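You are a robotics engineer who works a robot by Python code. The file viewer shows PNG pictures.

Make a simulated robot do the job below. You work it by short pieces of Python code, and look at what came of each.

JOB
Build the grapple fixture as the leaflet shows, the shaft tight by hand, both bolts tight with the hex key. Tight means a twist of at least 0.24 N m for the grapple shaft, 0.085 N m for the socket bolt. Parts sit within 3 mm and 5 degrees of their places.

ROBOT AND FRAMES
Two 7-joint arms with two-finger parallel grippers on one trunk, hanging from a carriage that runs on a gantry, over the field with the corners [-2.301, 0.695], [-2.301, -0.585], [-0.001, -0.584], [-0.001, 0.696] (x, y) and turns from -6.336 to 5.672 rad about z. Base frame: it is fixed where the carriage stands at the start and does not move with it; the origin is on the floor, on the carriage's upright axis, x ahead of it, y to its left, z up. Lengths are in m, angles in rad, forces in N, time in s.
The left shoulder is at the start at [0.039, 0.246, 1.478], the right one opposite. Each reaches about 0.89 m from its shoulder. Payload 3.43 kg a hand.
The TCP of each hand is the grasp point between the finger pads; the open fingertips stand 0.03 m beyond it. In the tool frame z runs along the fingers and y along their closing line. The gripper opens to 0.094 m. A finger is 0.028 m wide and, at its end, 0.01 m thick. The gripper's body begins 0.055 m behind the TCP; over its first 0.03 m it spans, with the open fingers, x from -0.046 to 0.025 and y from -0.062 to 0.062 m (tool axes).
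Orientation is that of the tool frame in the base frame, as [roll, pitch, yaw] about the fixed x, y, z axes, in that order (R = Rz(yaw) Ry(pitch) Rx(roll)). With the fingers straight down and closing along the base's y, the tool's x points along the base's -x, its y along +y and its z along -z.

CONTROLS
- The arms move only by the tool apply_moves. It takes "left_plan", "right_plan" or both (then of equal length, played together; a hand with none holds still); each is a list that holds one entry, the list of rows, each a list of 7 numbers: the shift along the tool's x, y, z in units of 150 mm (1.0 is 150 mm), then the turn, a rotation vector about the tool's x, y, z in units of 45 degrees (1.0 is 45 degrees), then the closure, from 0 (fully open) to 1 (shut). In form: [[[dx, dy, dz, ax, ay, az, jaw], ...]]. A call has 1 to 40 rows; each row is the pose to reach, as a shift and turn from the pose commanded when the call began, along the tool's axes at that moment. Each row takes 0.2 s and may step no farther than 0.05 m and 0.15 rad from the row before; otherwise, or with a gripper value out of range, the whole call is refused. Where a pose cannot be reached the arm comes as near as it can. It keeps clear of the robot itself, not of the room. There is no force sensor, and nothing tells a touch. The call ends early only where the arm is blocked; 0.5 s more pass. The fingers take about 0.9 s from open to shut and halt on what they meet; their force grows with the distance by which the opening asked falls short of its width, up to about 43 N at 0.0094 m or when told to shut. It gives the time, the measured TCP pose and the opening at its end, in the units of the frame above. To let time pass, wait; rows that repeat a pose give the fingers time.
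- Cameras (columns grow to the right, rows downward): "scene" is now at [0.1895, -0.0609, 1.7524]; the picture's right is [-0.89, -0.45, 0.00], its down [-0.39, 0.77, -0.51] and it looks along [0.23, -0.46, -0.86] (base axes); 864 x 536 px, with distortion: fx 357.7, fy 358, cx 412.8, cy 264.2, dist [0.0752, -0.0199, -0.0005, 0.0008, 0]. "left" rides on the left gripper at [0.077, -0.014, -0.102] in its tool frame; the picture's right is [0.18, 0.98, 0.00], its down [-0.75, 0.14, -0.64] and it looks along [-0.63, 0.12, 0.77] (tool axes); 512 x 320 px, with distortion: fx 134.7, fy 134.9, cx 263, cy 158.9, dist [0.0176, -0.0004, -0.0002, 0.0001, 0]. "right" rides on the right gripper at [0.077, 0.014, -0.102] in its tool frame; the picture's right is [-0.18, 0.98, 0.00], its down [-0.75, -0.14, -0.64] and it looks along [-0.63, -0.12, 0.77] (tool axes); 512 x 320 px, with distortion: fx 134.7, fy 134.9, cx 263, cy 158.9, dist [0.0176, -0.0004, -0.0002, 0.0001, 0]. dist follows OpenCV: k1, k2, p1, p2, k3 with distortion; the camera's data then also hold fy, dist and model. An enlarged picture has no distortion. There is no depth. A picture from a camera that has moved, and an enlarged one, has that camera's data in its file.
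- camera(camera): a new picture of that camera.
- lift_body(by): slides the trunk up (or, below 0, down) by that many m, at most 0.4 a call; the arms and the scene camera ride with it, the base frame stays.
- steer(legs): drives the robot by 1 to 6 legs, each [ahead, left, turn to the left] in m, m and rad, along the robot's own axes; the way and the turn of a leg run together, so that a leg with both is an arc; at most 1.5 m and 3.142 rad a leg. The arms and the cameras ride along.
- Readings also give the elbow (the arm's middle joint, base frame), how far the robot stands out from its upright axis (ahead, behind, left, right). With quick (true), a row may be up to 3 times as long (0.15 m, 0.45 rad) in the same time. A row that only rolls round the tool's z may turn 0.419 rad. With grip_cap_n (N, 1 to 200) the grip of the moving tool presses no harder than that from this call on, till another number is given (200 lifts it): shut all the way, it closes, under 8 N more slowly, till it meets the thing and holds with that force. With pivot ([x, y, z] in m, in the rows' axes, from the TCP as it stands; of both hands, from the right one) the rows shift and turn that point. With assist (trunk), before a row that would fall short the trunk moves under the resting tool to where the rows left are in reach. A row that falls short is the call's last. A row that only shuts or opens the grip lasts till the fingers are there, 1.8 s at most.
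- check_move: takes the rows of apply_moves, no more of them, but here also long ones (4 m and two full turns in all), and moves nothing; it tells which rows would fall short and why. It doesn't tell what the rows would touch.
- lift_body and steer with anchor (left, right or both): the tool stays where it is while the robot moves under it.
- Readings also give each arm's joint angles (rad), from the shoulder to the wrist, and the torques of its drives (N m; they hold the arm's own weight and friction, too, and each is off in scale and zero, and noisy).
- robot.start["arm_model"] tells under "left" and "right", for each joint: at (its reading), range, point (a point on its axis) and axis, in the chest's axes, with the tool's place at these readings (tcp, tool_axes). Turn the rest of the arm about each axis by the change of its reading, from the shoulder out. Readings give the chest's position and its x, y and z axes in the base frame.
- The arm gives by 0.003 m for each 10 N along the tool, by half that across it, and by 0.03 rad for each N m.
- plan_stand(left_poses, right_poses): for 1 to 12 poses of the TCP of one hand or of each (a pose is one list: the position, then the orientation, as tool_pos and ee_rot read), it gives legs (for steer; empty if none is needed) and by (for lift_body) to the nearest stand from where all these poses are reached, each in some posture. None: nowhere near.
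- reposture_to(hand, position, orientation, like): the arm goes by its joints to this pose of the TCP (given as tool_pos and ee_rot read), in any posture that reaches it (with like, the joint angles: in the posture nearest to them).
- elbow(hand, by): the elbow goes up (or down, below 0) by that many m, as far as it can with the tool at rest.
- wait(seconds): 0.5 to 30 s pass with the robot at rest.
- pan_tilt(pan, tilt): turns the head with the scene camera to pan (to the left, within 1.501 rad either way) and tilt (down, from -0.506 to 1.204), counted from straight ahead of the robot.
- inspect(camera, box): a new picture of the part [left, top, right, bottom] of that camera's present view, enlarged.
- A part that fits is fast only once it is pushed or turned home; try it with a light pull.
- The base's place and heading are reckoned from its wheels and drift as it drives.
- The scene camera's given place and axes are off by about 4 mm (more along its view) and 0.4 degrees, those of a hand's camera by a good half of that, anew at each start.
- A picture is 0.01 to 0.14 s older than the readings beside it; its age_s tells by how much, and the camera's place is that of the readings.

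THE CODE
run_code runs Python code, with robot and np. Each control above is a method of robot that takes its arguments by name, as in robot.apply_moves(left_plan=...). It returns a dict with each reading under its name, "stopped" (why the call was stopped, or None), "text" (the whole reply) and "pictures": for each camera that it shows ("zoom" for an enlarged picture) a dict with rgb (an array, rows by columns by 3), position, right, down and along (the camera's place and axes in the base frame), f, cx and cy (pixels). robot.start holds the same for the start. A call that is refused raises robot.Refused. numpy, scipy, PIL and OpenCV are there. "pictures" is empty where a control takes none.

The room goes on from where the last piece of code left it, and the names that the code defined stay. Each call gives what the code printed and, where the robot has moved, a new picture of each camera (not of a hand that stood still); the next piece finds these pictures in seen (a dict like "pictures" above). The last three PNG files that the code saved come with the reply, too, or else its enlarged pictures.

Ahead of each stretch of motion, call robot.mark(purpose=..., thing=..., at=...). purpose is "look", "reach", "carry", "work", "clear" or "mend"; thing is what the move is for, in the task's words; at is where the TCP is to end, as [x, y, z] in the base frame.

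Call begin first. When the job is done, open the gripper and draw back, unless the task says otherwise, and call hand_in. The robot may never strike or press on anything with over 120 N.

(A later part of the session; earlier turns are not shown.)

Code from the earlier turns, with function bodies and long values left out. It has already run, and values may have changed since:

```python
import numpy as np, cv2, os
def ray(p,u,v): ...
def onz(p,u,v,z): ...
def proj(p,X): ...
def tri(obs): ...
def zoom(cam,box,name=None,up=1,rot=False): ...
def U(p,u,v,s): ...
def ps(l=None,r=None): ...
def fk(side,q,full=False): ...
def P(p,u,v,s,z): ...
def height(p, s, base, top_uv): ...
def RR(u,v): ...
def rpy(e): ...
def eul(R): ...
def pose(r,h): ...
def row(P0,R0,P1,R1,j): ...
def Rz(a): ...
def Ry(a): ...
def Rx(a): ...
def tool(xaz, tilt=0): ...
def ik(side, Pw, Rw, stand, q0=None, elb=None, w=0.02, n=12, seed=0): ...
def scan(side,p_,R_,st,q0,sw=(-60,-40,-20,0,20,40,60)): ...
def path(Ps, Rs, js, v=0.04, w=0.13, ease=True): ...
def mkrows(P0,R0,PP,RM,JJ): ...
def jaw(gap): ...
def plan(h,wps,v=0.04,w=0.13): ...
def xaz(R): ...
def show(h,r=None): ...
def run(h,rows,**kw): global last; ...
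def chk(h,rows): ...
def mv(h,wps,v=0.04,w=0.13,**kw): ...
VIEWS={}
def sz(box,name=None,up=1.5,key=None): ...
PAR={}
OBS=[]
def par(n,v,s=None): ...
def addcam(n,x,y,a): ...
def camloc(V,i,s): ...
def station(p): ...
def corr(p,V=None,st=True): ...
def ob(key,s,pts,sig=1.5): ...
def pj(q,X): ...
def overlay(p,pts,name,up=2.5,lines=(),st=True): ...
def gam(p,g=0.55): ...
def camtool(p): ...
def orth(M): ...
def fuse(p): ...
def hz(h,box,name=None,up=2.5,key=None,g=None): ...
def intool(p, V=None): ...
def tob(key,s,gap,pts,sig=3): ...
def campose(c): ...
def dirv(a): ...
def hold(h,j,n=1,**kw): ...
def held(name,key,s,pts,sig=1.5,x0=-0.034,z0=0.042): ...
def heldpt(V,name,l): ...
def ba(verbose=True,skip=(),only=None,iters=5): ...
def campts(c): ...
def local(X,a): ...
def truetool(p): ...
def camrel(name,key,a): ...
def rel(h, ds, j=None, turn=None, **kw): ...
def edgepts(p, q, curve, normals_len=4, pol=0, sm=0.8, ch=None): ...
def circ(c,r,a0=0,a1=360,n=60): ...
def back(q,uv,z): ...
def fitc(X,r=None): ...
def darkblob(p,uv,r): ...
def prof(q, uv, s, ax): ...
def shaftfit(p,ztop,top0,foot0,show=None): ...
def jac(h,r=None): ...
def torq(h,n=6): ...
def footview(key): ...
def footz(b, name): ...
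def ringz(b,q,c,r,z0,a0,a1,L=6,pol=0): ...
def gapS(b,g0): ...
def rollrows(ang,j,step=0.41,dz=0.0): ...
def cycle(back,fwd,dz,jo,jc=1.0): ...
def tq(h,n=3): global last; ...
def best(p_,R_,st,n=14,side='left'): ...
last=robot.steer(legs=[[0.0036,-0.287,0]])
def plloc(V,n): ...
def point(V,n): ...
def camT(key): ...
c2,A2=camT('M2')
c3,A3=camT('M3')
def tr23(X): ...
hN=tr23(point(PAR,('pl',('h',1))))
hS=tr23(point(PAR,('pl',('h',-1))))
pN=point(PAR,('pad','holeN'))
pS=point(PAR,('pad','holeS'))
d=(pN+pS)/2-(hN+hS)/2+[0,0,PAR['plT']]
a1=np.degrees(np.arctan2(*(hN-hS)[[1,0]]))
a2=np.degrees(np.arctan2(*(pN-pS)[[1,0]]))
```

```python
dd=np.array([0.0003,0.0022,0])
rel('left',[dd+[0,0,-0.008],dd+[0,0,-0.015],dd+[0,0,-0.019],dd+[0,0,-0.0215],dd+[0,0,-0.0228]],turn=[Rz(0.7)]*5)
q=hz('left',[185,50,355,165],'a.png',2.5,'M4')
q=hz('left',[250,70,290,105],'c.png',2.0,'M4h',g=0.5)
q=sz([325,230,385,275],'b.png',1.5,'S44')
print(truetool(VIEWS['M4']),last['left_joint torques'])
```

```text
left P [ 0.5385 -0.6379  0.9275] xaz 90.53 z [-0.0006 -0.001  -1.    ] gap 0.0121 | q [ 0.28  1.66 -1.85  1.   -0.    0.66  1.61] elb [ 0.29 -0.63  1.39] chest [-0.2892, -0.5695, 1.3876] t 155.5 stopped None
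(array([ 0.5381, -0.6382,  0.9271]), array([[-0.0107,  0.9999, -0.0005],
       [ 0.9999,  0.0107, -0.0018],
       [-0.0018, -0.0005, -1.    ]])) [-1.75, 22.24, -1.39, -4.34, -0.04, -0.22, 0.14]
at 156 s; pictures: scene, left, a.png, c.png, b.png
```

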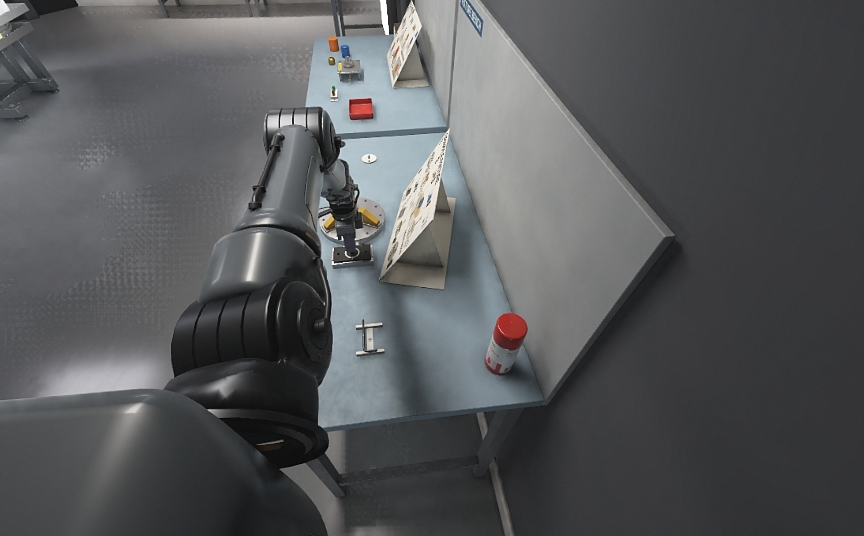

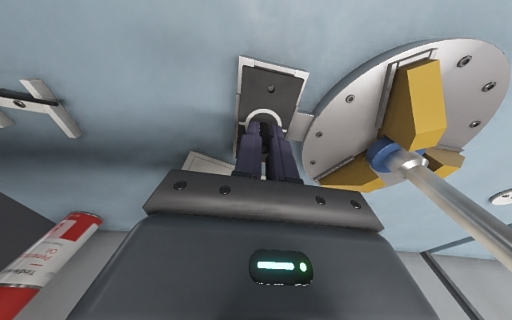

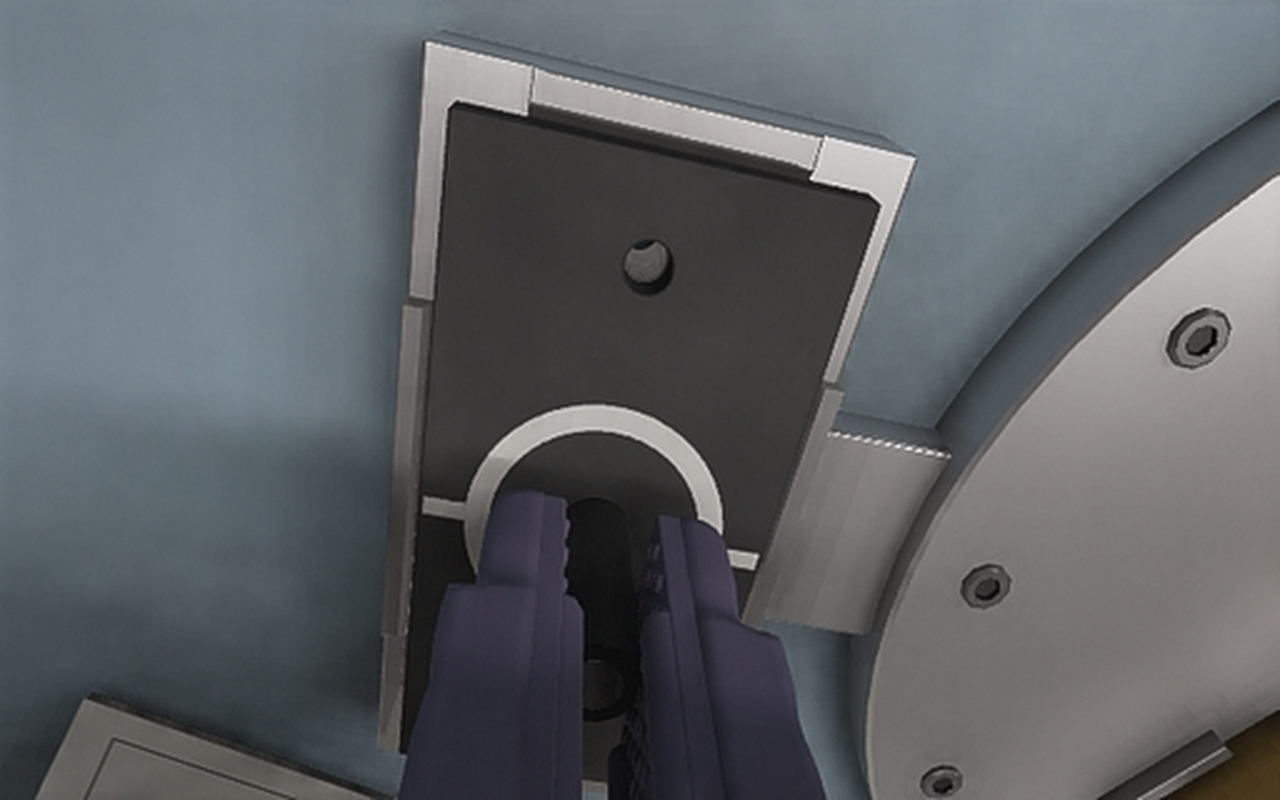

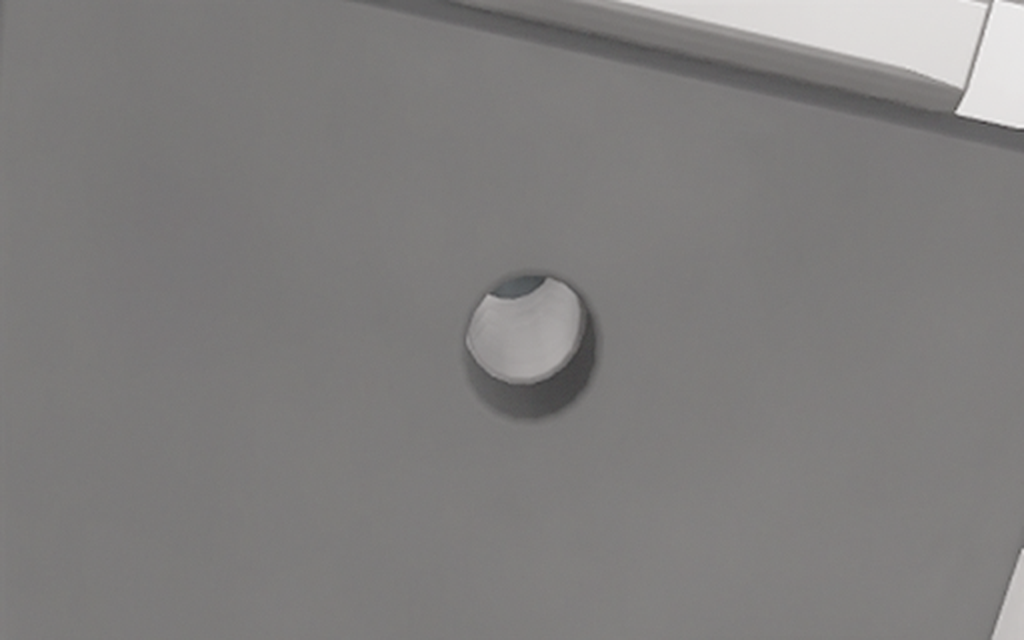

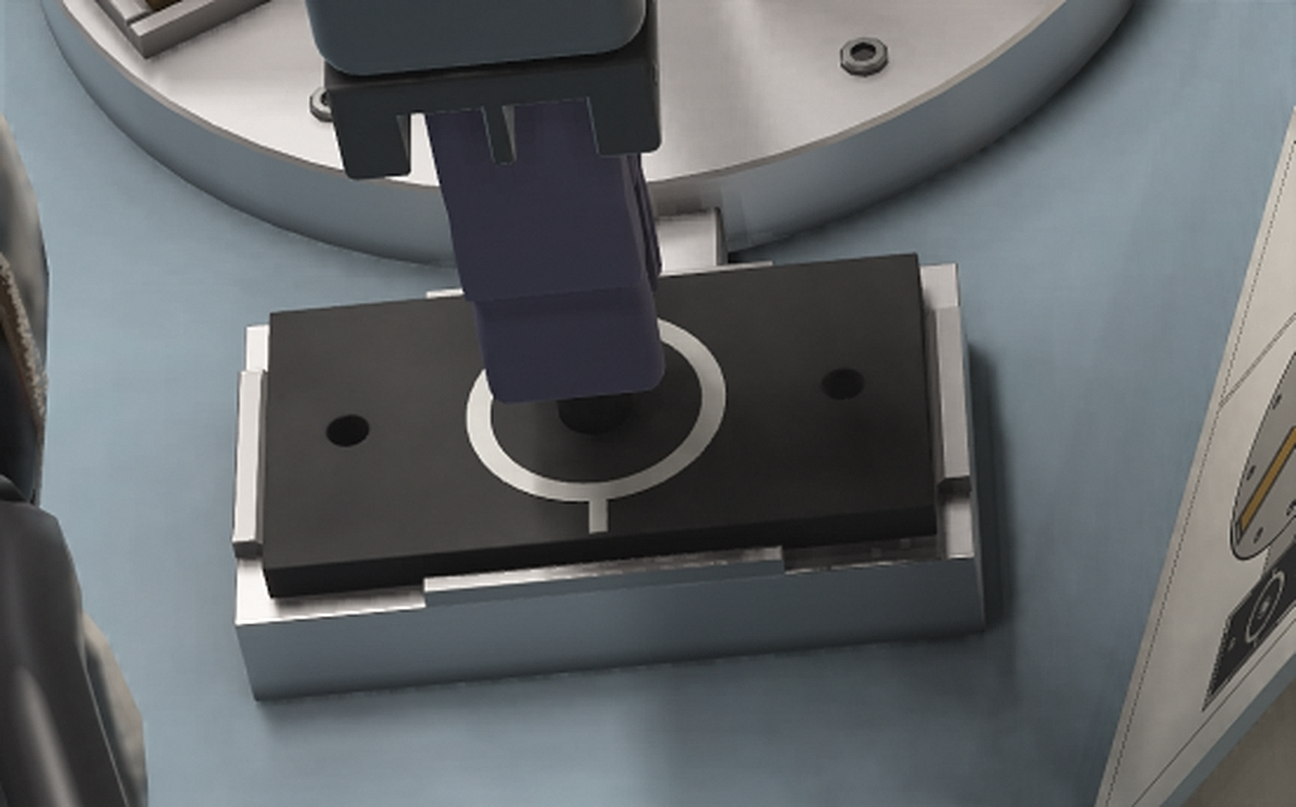

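```python
ob('M4',2.5,{('pad','pNW'):(427,41),('pad','pNE'):(916,156),('s',150):(1198,338),('s',180):(985,586),('s',210):(941,781)})
ba(verbose=True)
def platepose(key):
    c3,A3=camT(key); c2,A2=camT('M2')
    f=lambda X: c3+A3@(A2.T@(X-c2))
    hN=f(point(PAR,('pl',('h',1)))); hS=f(point(PAR,('pl',('h',-1))))
    pN=point(PAR,('pad','holeN')); pS=point(PAR,('pad','holeS'))
    print(hN,hS,pN,pS)
    print('shift',(pN+pS)/2-(hN+hS)/2+[0,0,PAR['plT']],np.degrees(np.arctan2(*(hN-hS)[[1,0]])),np.degrees(np.arctan2(*(pN-pS)[[1,0]])))
platepose('M4')
print(tq('left',5))
```

```text
rms 0.52 worst [('M1', ('pl', ('b', 1, -1)), array([-1.6,  0.7])), ('M1', ('pl', ('c', 1, 1)), array([-0.3, -1.6])), ('T0', ('pad', 'pSW'), array([-1.1, -0.6])), ('M0parts', ('pl', ('c', -1, -1)), array([-0.7,  1. ]))]
left0 -0.0008(0.2); left1 0.0019(0.2); left2 0.0036(0.2); left3 -0.0031(0.5); left4 0.0021(0.5); left5 0.0030(0.5); scene0 0.0024(1.5); scene1 0.0000(1.5); scene2 -0.0035(1.6); scene3 -0.0042(1.4); scene4 -0.0095(1.4); scene5 0.0013(1.5); bx 0.7081(0.3); by -0.6383(0.4); byaw 0.0016(1.1); zs 0.8715(0.4); rs 0.0949(0.1); hx -0.1694(0.2); hy 0.0420(0.1); ex -0.1350(0.2); wx -0.2040(0.2); cy 0.0617(0.1); dz -0.0019(0.2); zt 0.8507(0.5); plL 0.0555(0.2); plW 0.0297(0.1); plT 0.0076(0.5); plH 0.0520(0.6); plx 0.1254(0.3); ply -0.5130(0.3); pla 1.0018(1.8); bAx 0.2241(0.4); bAy -0.5757(0.5); bAz 0.8720(0.6)
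[ 0.5381 -0.5961  0.8789] [ 0.5387 -0.68    0.8789] [ 0.5386 -0.5966  0.8696] [ 0.5388 -0.6805  0.8696]
shift [ 0.0003 -0.0005 -0.0017] 90.44963806946865 90.09411576822332
t7 [ 0.14  0.05  0.02  0.03 -0.08 -0.14] mean [-1.98 21.75 -1.15 -4.81 -0.4  -0.15  0.  ]
[[-1.75 22.24 -1.39 -4.34 -0.04 -0.22  0.14]
 [-1.72 21.78 -1.35 -4.36 -0.23 -0.2   0.05]
 [-2.57 21.3  -0.97 -5.44 -0.47 -0.13  0.02]
 [-2.   22.01 -1.44 -4.56 -0.25 -0.14  0.03]
 [-1.7  21.58 -1.07 -4.99 -0.68 -0.1  -0.08]
 [-2.14 21.6  -0.69 -5.16 -0.71 -0.11 -0.14]]
at 158 s; pictures: scene
```

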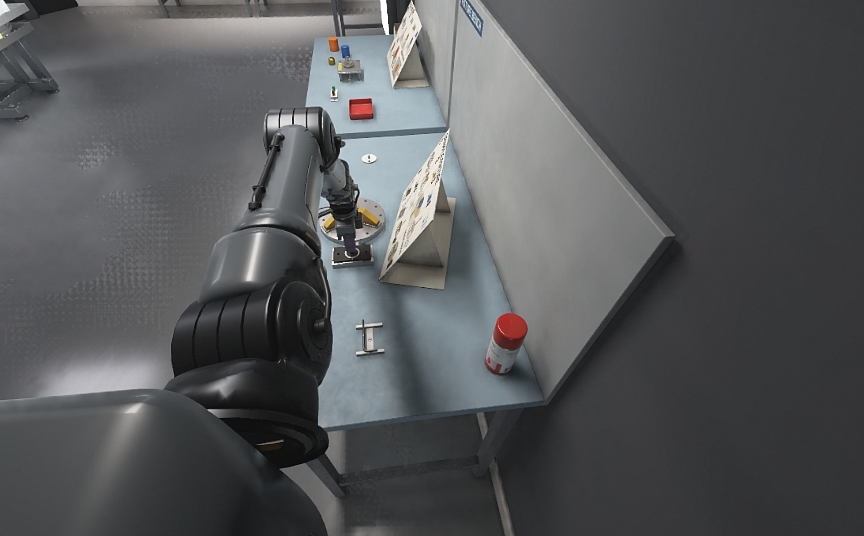

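```python
dd=np.array([0.0003,-0.0005,0])
rel('left',[dd+[0,0,-0.0015],dd+[0,0,-0.0027]],turn=[Rz(-0.3)]*2)
q=hz('left',[185,50,355,165],'a.png',2.5,'M5')
q=hz('left',[250,70,290,105],'c.png',2.0,'M5h',g=0.5)
q=sz([325,230,385,275],'b.png',1.5,'S45')
print(truetool(VIEWS['M5']),last['left_joint torques'])
```

```text
left P [ 0.5388 -0.6379  0.9275] xaz 90.47 z [-0.0016 -0.002  -1.    ] gap 0.0121 | q [ 0.28  1.66 -1.85  0.99 -0.    0.66  1.6 ] elb [ 0.29 -0.63  1.39] chest [-0.2892, -0.5694, 1.3876] t 158.7 stopped None
(array([ 0.538 , -0.6387,  0.9277]), array([[-0.0077,  1.    , -0.001 ],
       [ 1.    ,  0.0077, -0.0011],
       [-0.0011, -0.0011, -1.    ]])) [-2.06, 18.59, -0.99, -5.52, -0.01, -0.99, -0.21]
at 159 s; pictures: scene, a.png, c.png, b.png
```

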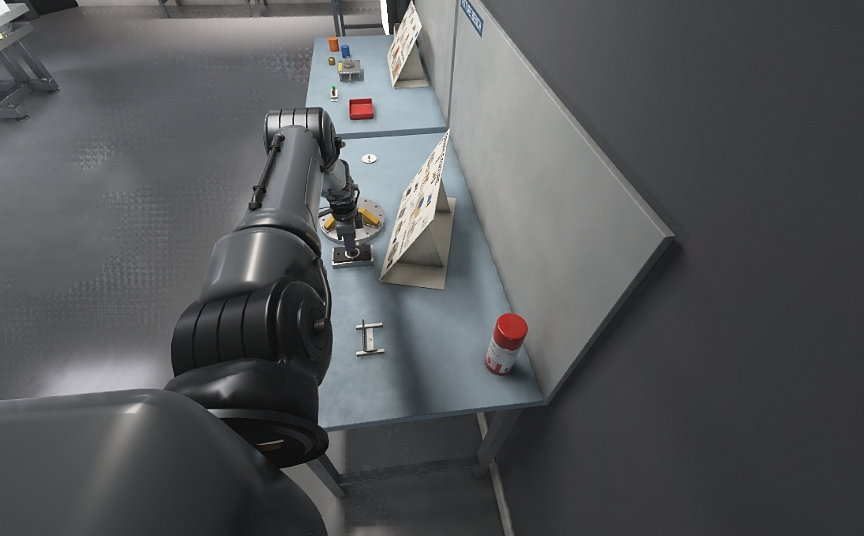

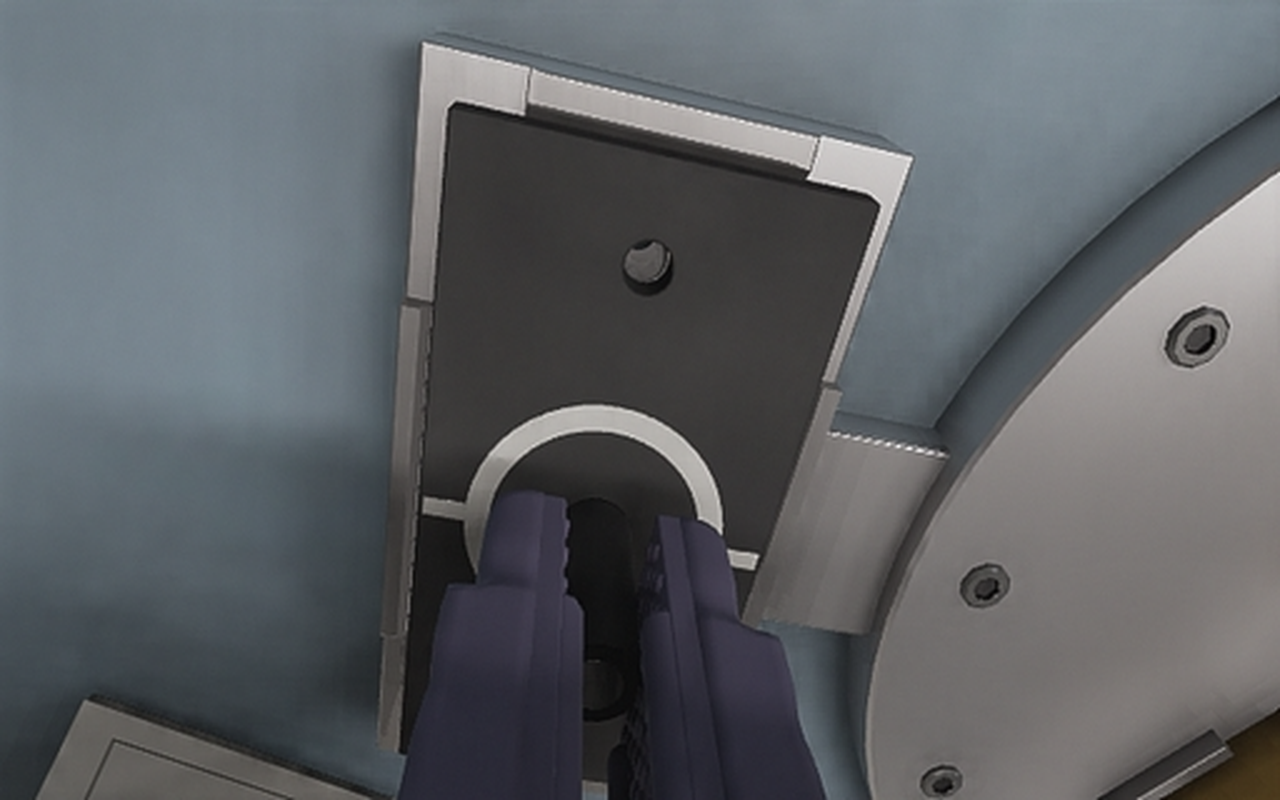

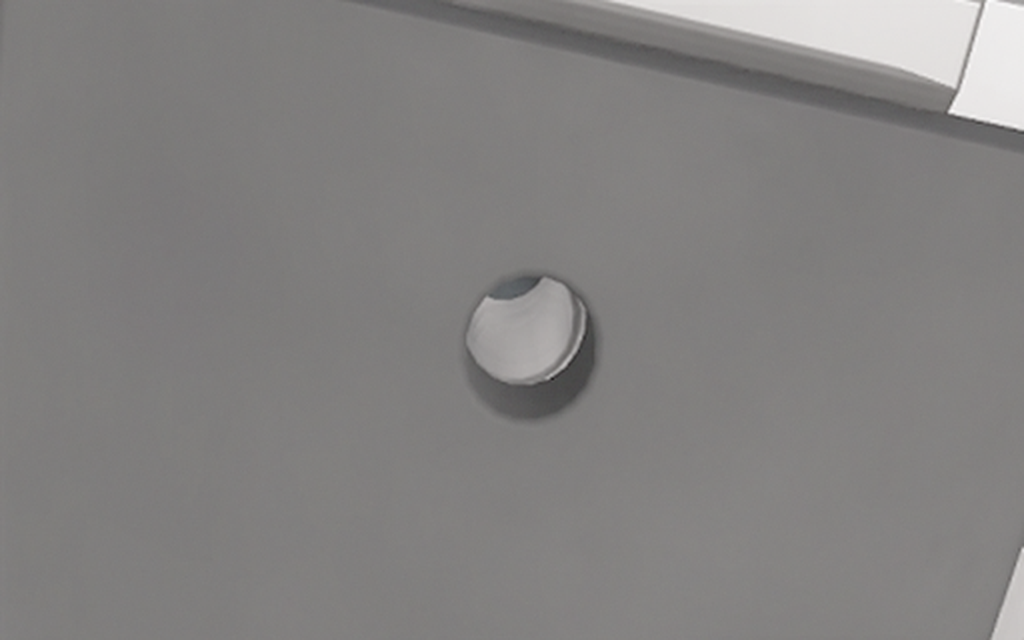

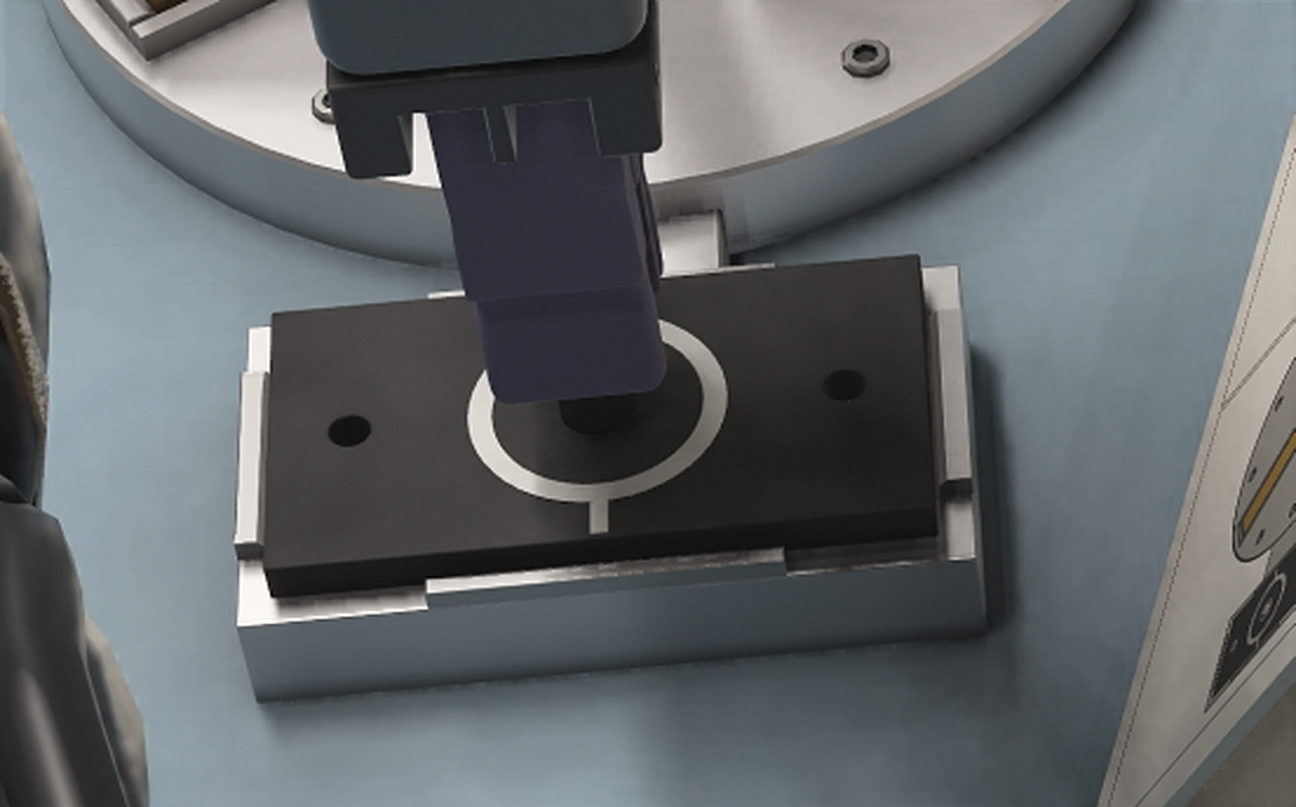

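```python
q=hz('left',[230,50,275,78],'a.png',2.5,'M5nw',g=0.7)
q=hz('left',[280,62,322,125],'c.png',3,'M5ne',g=0.7)
q=sz([330,248,378,270],'b.png',2,'S45b')
```

```text
at 159 s; pictures: a.png, c.png, b.png
```

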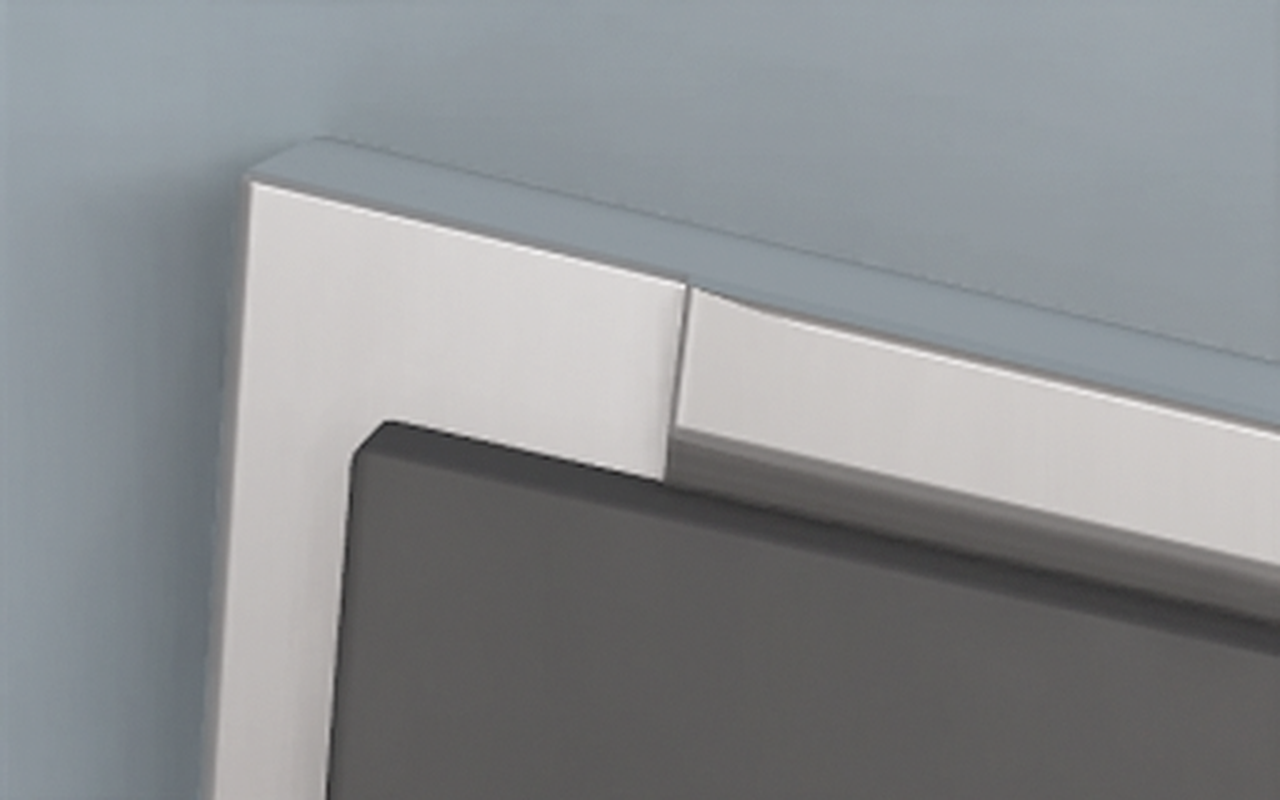

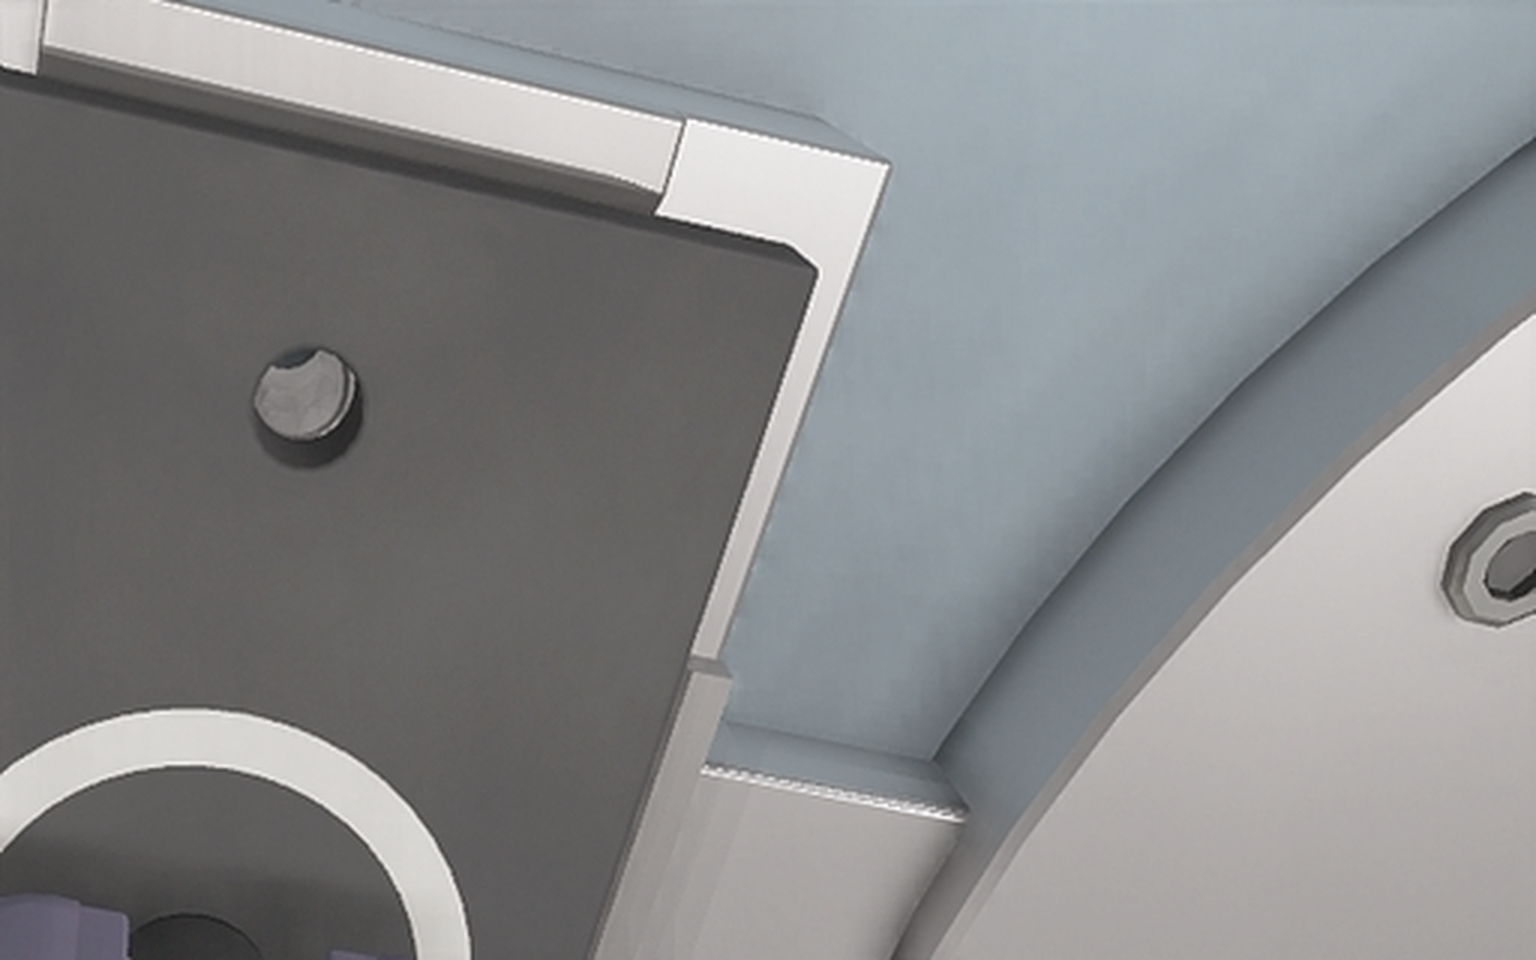

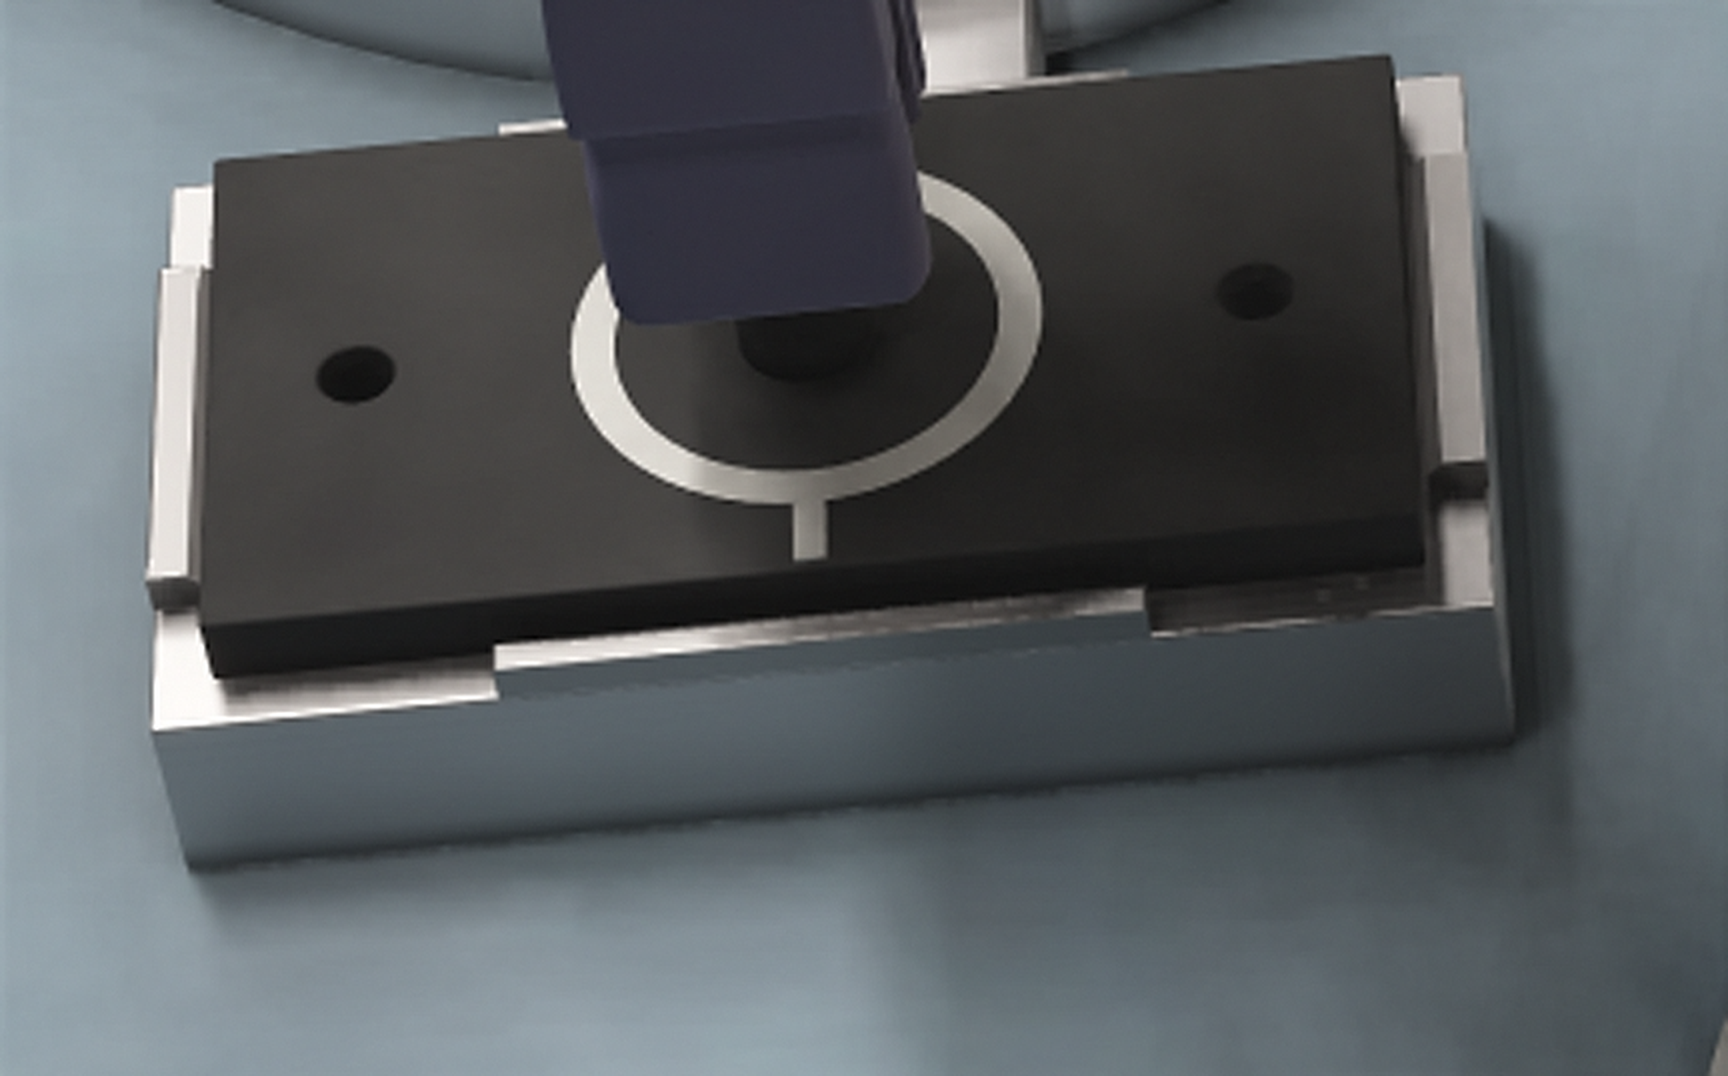

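```python
robot.mark(purpose='clear',thing='target plate',at=[0.5388,-0.638,0.9275])
rel('left',[[0,0,0.003]],j=jaw(0.022))
q=hz('left',[185,50,355,165],'a.png',2.5,'M6')
q=hz('left',[250,70,290,105],'c.png',2.0,'M6h',g=0.5)
q=sz([330,248,378,270],'b.png',2,'S46')
print(truetool(VIEWS['M6']),last['left_joint torques'])
```

```text
left P [ 0.5406 -0.6367  0.9249] xaz 90.18 z [-0.0016 -0.     -1.    ] gap 0.0219 | q [ 0.28  1.65 -1.86  0.99  0.    0.66  1.6 ] elb [ 0.29 -0.63  1.38] chest [-0.2892, -0.5693, 1.3874] t 159.5 stopped None
(array([ 0.5397, -0.6375,  0.9256]), array([[-0.004 ,  1.    , -0.0013],
       [ 1.    ,  0.004 , -0.0004],
       [-0.0004, -0.0013, -1.    ]])) [-0.34, 22.79, 0.55, -5.15, 0.09, 0.03, 0.0]
at 160 s; pictures: scene, left, a.png, c.png, b.png
```

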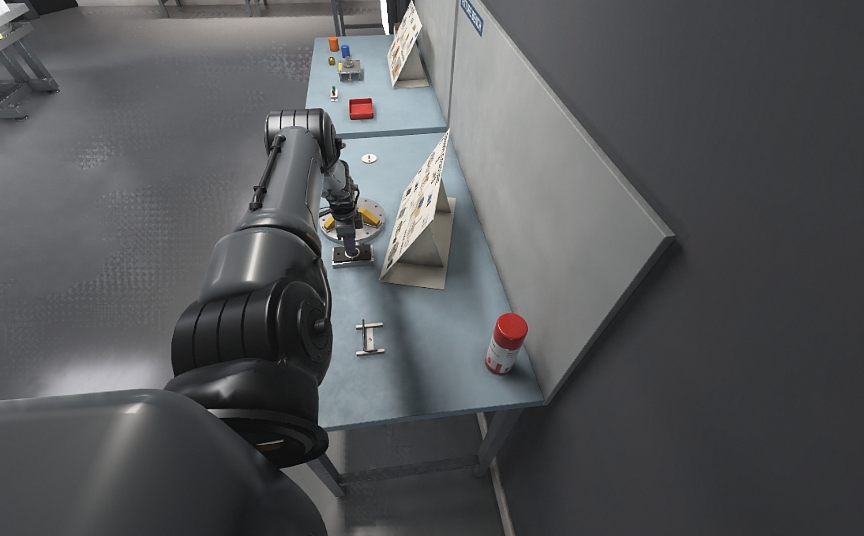

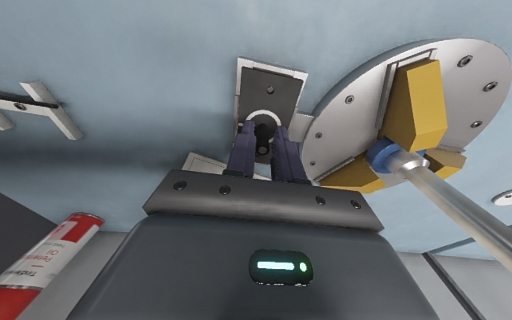

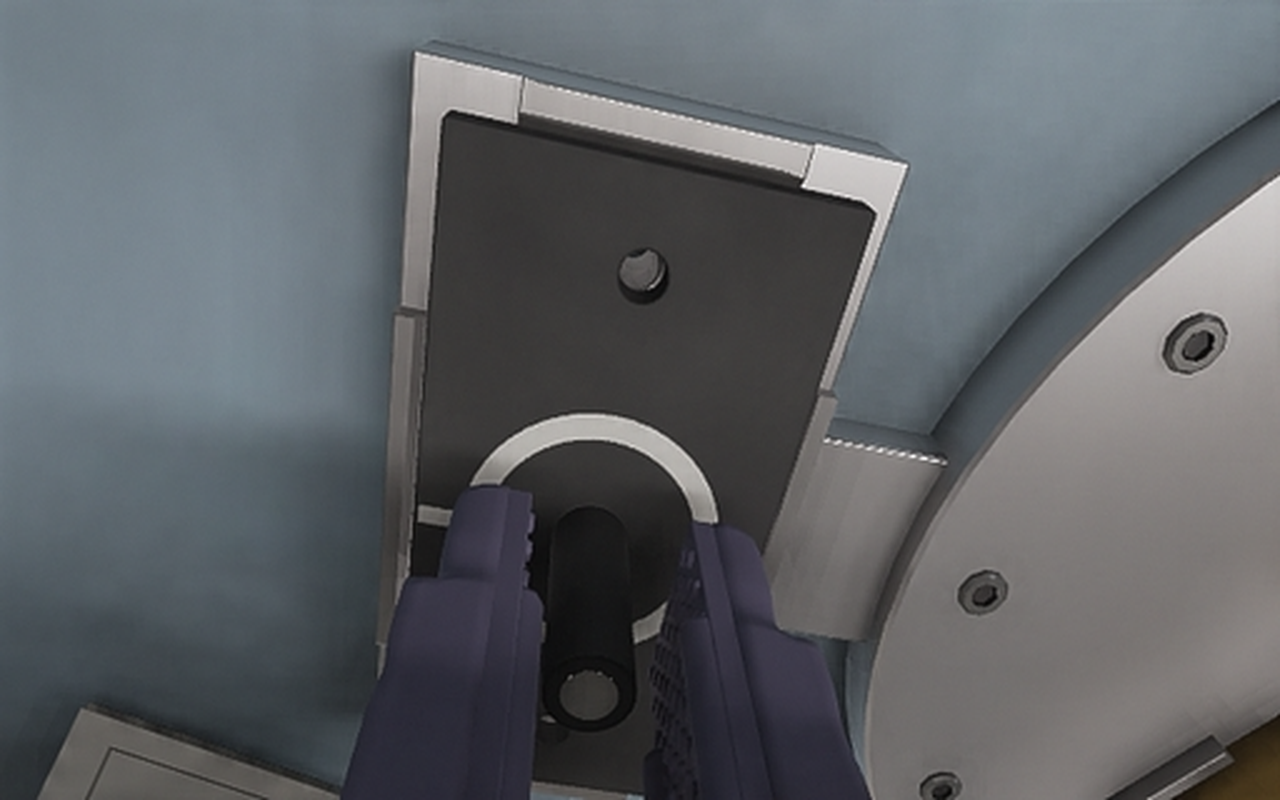

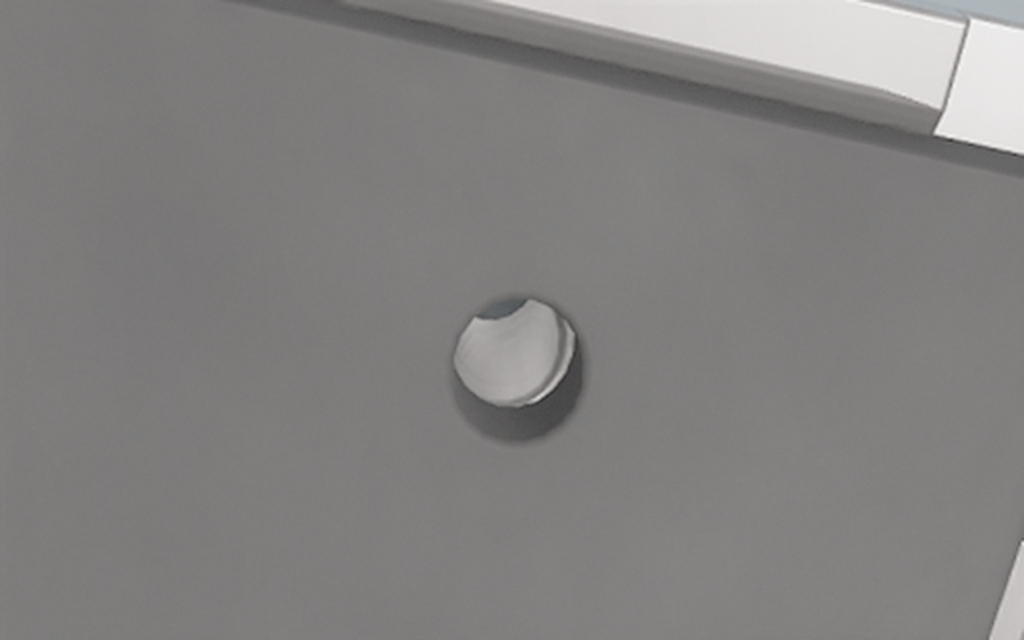

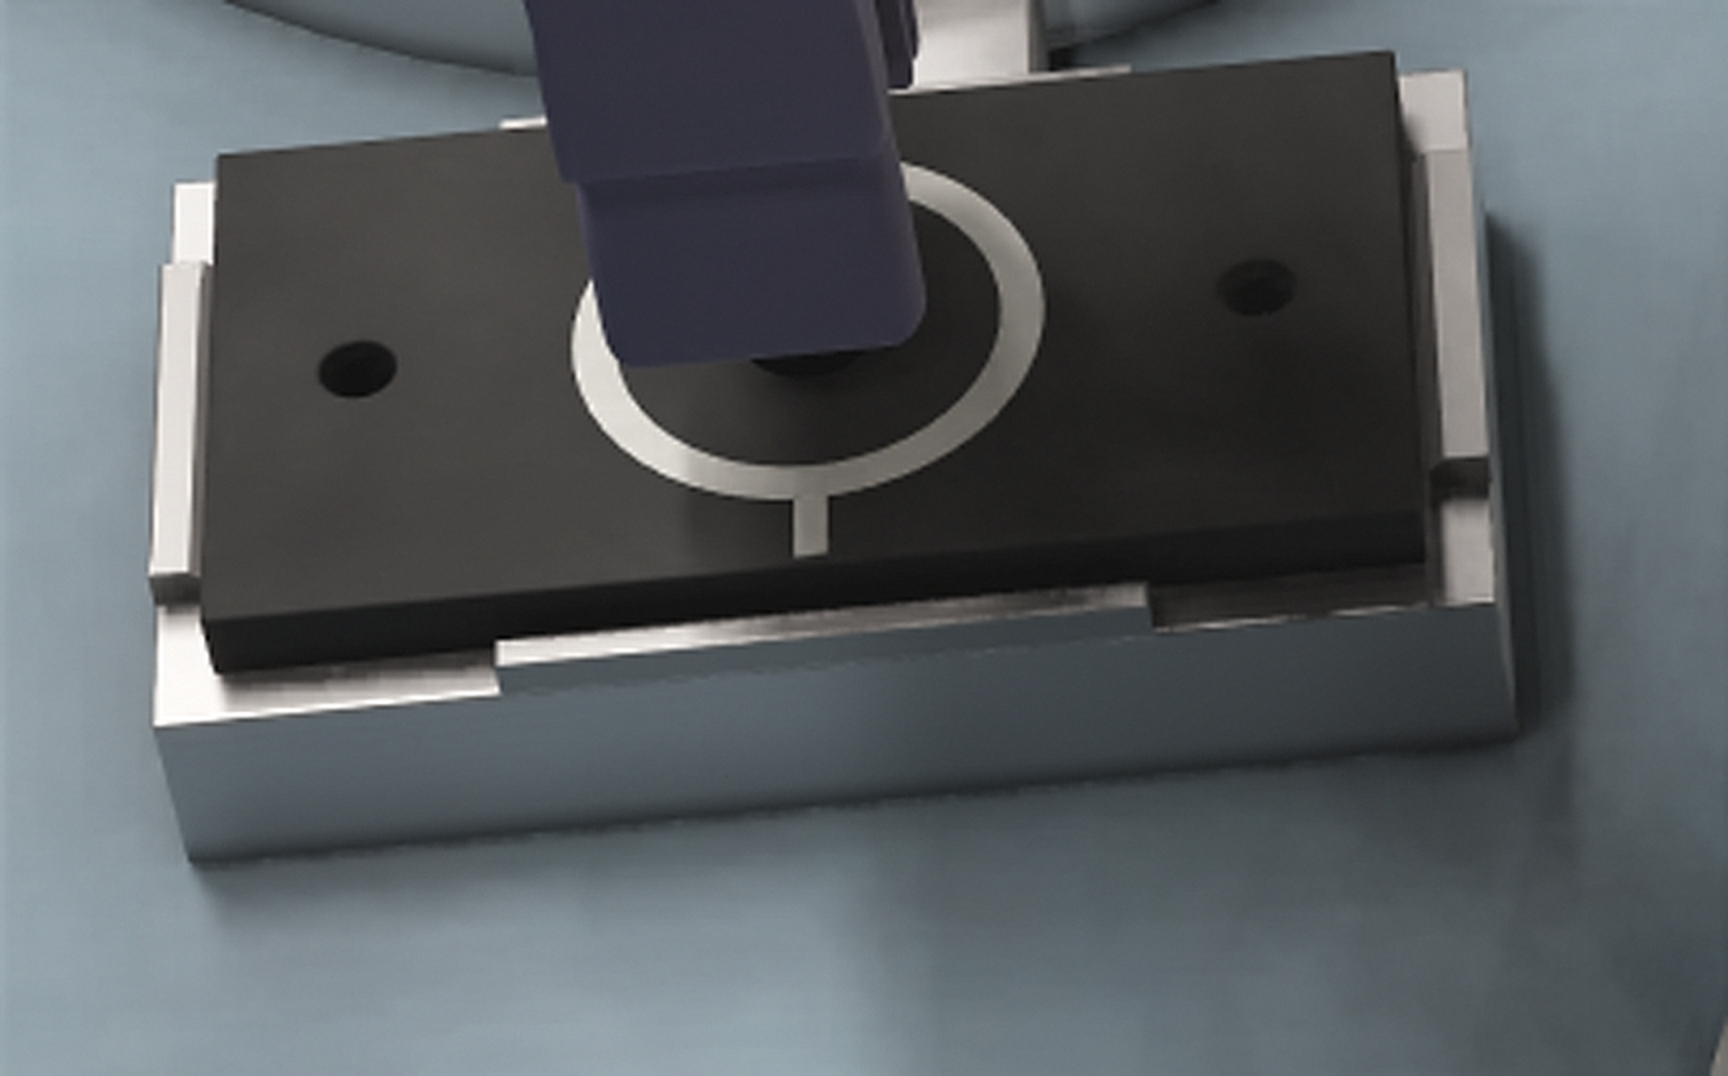

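```python
from scipy.optimize import least_squares
from scipy.spatial.transform import Rotation as Rot
def projraw(q,X,dp=np.zeros(3),dr=np.zeros(3)):
    A=np.array([q['right'],q['down'],q['along']]).T
    A=Rot.from_rotvec(dr).as_matrix()@A
    c=A.T@(np.array(X)-np.array(q['position'])-dp)
    return np.array([q['cx']+q['f']*c[0]/c[2],q['cy']+q['f']*c[1]/c[2]])
qs=corr(VIEWS['S46']); qh=corr(VIEWS['M6'])
obsS={('pad',-1,1,1):(155,726),('pad',-1,-1,1):(1494,600),('pad',1,1,1):(176,184),('pad',1,-1,1):(1465,70),('pad',-1,1,0):(191,863),('pad',-1,-1,0):(1517,735),
('pl',-1,1,1):(205,620),('pl',-1,-1,1):(1423,511),('pl',1,1,1):(218,155),('pl',1,-1,1):(1393,51),('pl',-1,1,0):(219,673),('pl',-1,-1,0):(1424,560),('h',1):(357,369),('h',-1):(1257,287)}
obsH={('pad',-1,1,1):(414,52),('pad',1,1,1):(908,164),('pad',-1,1,0):(433,41),('pad',1,1,0):(878,141),('pl',-1,1,1):(442,120),('pl',1,1,1):(877,214),('pl',-1,1,0):(449,110),('pl',1,1,0):(865,201),('h',1):(643,276)}
names=['pw','pl','ph','w','l','t','hy','dx','dy','dz','da']
x0=np.r_[0.0345,0.0617,0.019,0.0297,0.0555,0.0076,0.042,0,0,0,0,np.zeros(12)]
C0=np.array([0.5387,-0.6385,0.8696])
def mp(x,n):
    pw,pl_,ph,w,l,t,hy,dx,dy,dz,da=x[:11]
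    if n[0]=='pad': return C0+[n[1]*pw,n[2]*pl_,(n[3]-1)*ph]
    R=Rz(np.degrees(da))
    if n[0]=='pl': return C0+[dx,dy,dz]+R@np.array([n[1]*w,n[2]*l,n[3]*t])
    return C0+[dx,dy,dz]+R@np.array([0,n[1]*hy,t])
def res(x):
    r=[]
    for n,uv in obsS.items(): r+=list((projraw(qs,mp(x,n),x[11:14],x[14:17])-((np.array(uv)+.5)/2-.5))/1.0)
    for n,uv in obsH.items(): r+=list((projraw(qh,mp(x,n),x[17:20],x[20:23])-((np.array(uv)+.5)/2.5-.5))/0.5)
    r+=list(x[11:14]/0.004)+list(x[14:17]/0.004)+list(x[17:20]/0.001)+list(x[20:23]/0.003)+[(x[6]-0.042)/0.0001]
    return np.array(r)
s=least_squares(res,x0,x_scale=1e-3)
sd=np.sqrt(np.diag(np.linalg.inv(s.jac.T@s.jac)))
for i,n in enumerate(names): print(n,round(s.x[i]*1000,2),round(sd[i]*1000,2))
print(np.round(s.x[11:]*1000,1)); print(np.round(res(s.x),1))
```

```text
pw 34.55 0.13
pl 61.63 0.16
ph 19.3 0.25
w 29.77 0.12
l 55.67 0.14
t 7.32 0.22
hy 42.01 0.09
dx 0.36 0.16
dy 0.32 0.09
dz 0.66 0.28
da 0.84 1.6
[ 0.   1.5  0.  -0.4 -0.  -1.2 -0.1  0.6 -0.4 -1.6  0.5 -2.7]
[-0.1 -0.3  1.4  0.4 -0.1  0.3 -0.6 -0.4  0.3 -1.  -0.8  1.  -0.8  0.5
 -2.2 -1.5  0.7  0.  -0.4 -0.8 -0.9  0.2  1.1  0.4  1.   0.7  1.3  0.5
  0.2 -0.6  0.5 -0.7 -0.1  0.1 -0.8  1.2  0.2 -1.4 -0.3 -0.9 -0.2  1.
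 -0.1  1.   0.3  0.5  0.   0.4  0.  -0.1 -0.  -0.3 -0.1  0.6 -0.4 -0.5
  0.2 -0.9  0.1]
at 160 s; pictures: none, as the robot has not moved
```

```python
P0,R0=pose(last,'left')
bA=np.array([PAR['bAx'],PAR['bAy'],PAR['bAz']])
tgt=bA+[0,0,0.044]
j=jaw(0.022)
wps=[(P0+[0,0,0.04],R0,j),(P0+[-0.05,0.01,0.055],tool(98),j),(bA+[0.04,-0.008,0.085],tool(150),j),(bA+[0.004,0,0.062],tool(160),j),(tgt,tool(160),j)]
rows=plan('left',wps,v=0.035)
x=chk('left',rows); print(x['text'][:300])
if 'short' not in x['text']:
    robot.mark(purpose='reach',thing='socket bolt',at=[0.224,-0.576,0.897])
    run('left',rows)
    q=hz('left',[225,95,305,150],'a.png',2.5,'N1',g=0.8)
    print(truetool(VIEWS['N1']))
    q=sz([330,240,378,272],'b.png',1.5,'S47')
```

```text
13 rows: every row is in reach
every row is in reach
left P [ 0.2241 -0.5768  0.9165] xaz 160.03 z [-0.0005 -0.0015 -1.    ] gap 0.0219 | q [ 0.55  1.95 -2.16  2.14  0.01 -0.24  2.63] elb [ 0.28 -0.57  1.47] chest [-0.2892, -0.5692, 1.3875] t 162.6 stopped None
(array([ 0.2237, -0.577 ,  0.9172]), array([[-0.9403,  0.3404, -0.0013],
       [ 0.3404,  0.9403, -0.0018],
       [ 0.0006, -0.0021, -1.    ]]))
at 163 s; pictures: scene, left, a.png, b.png
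```

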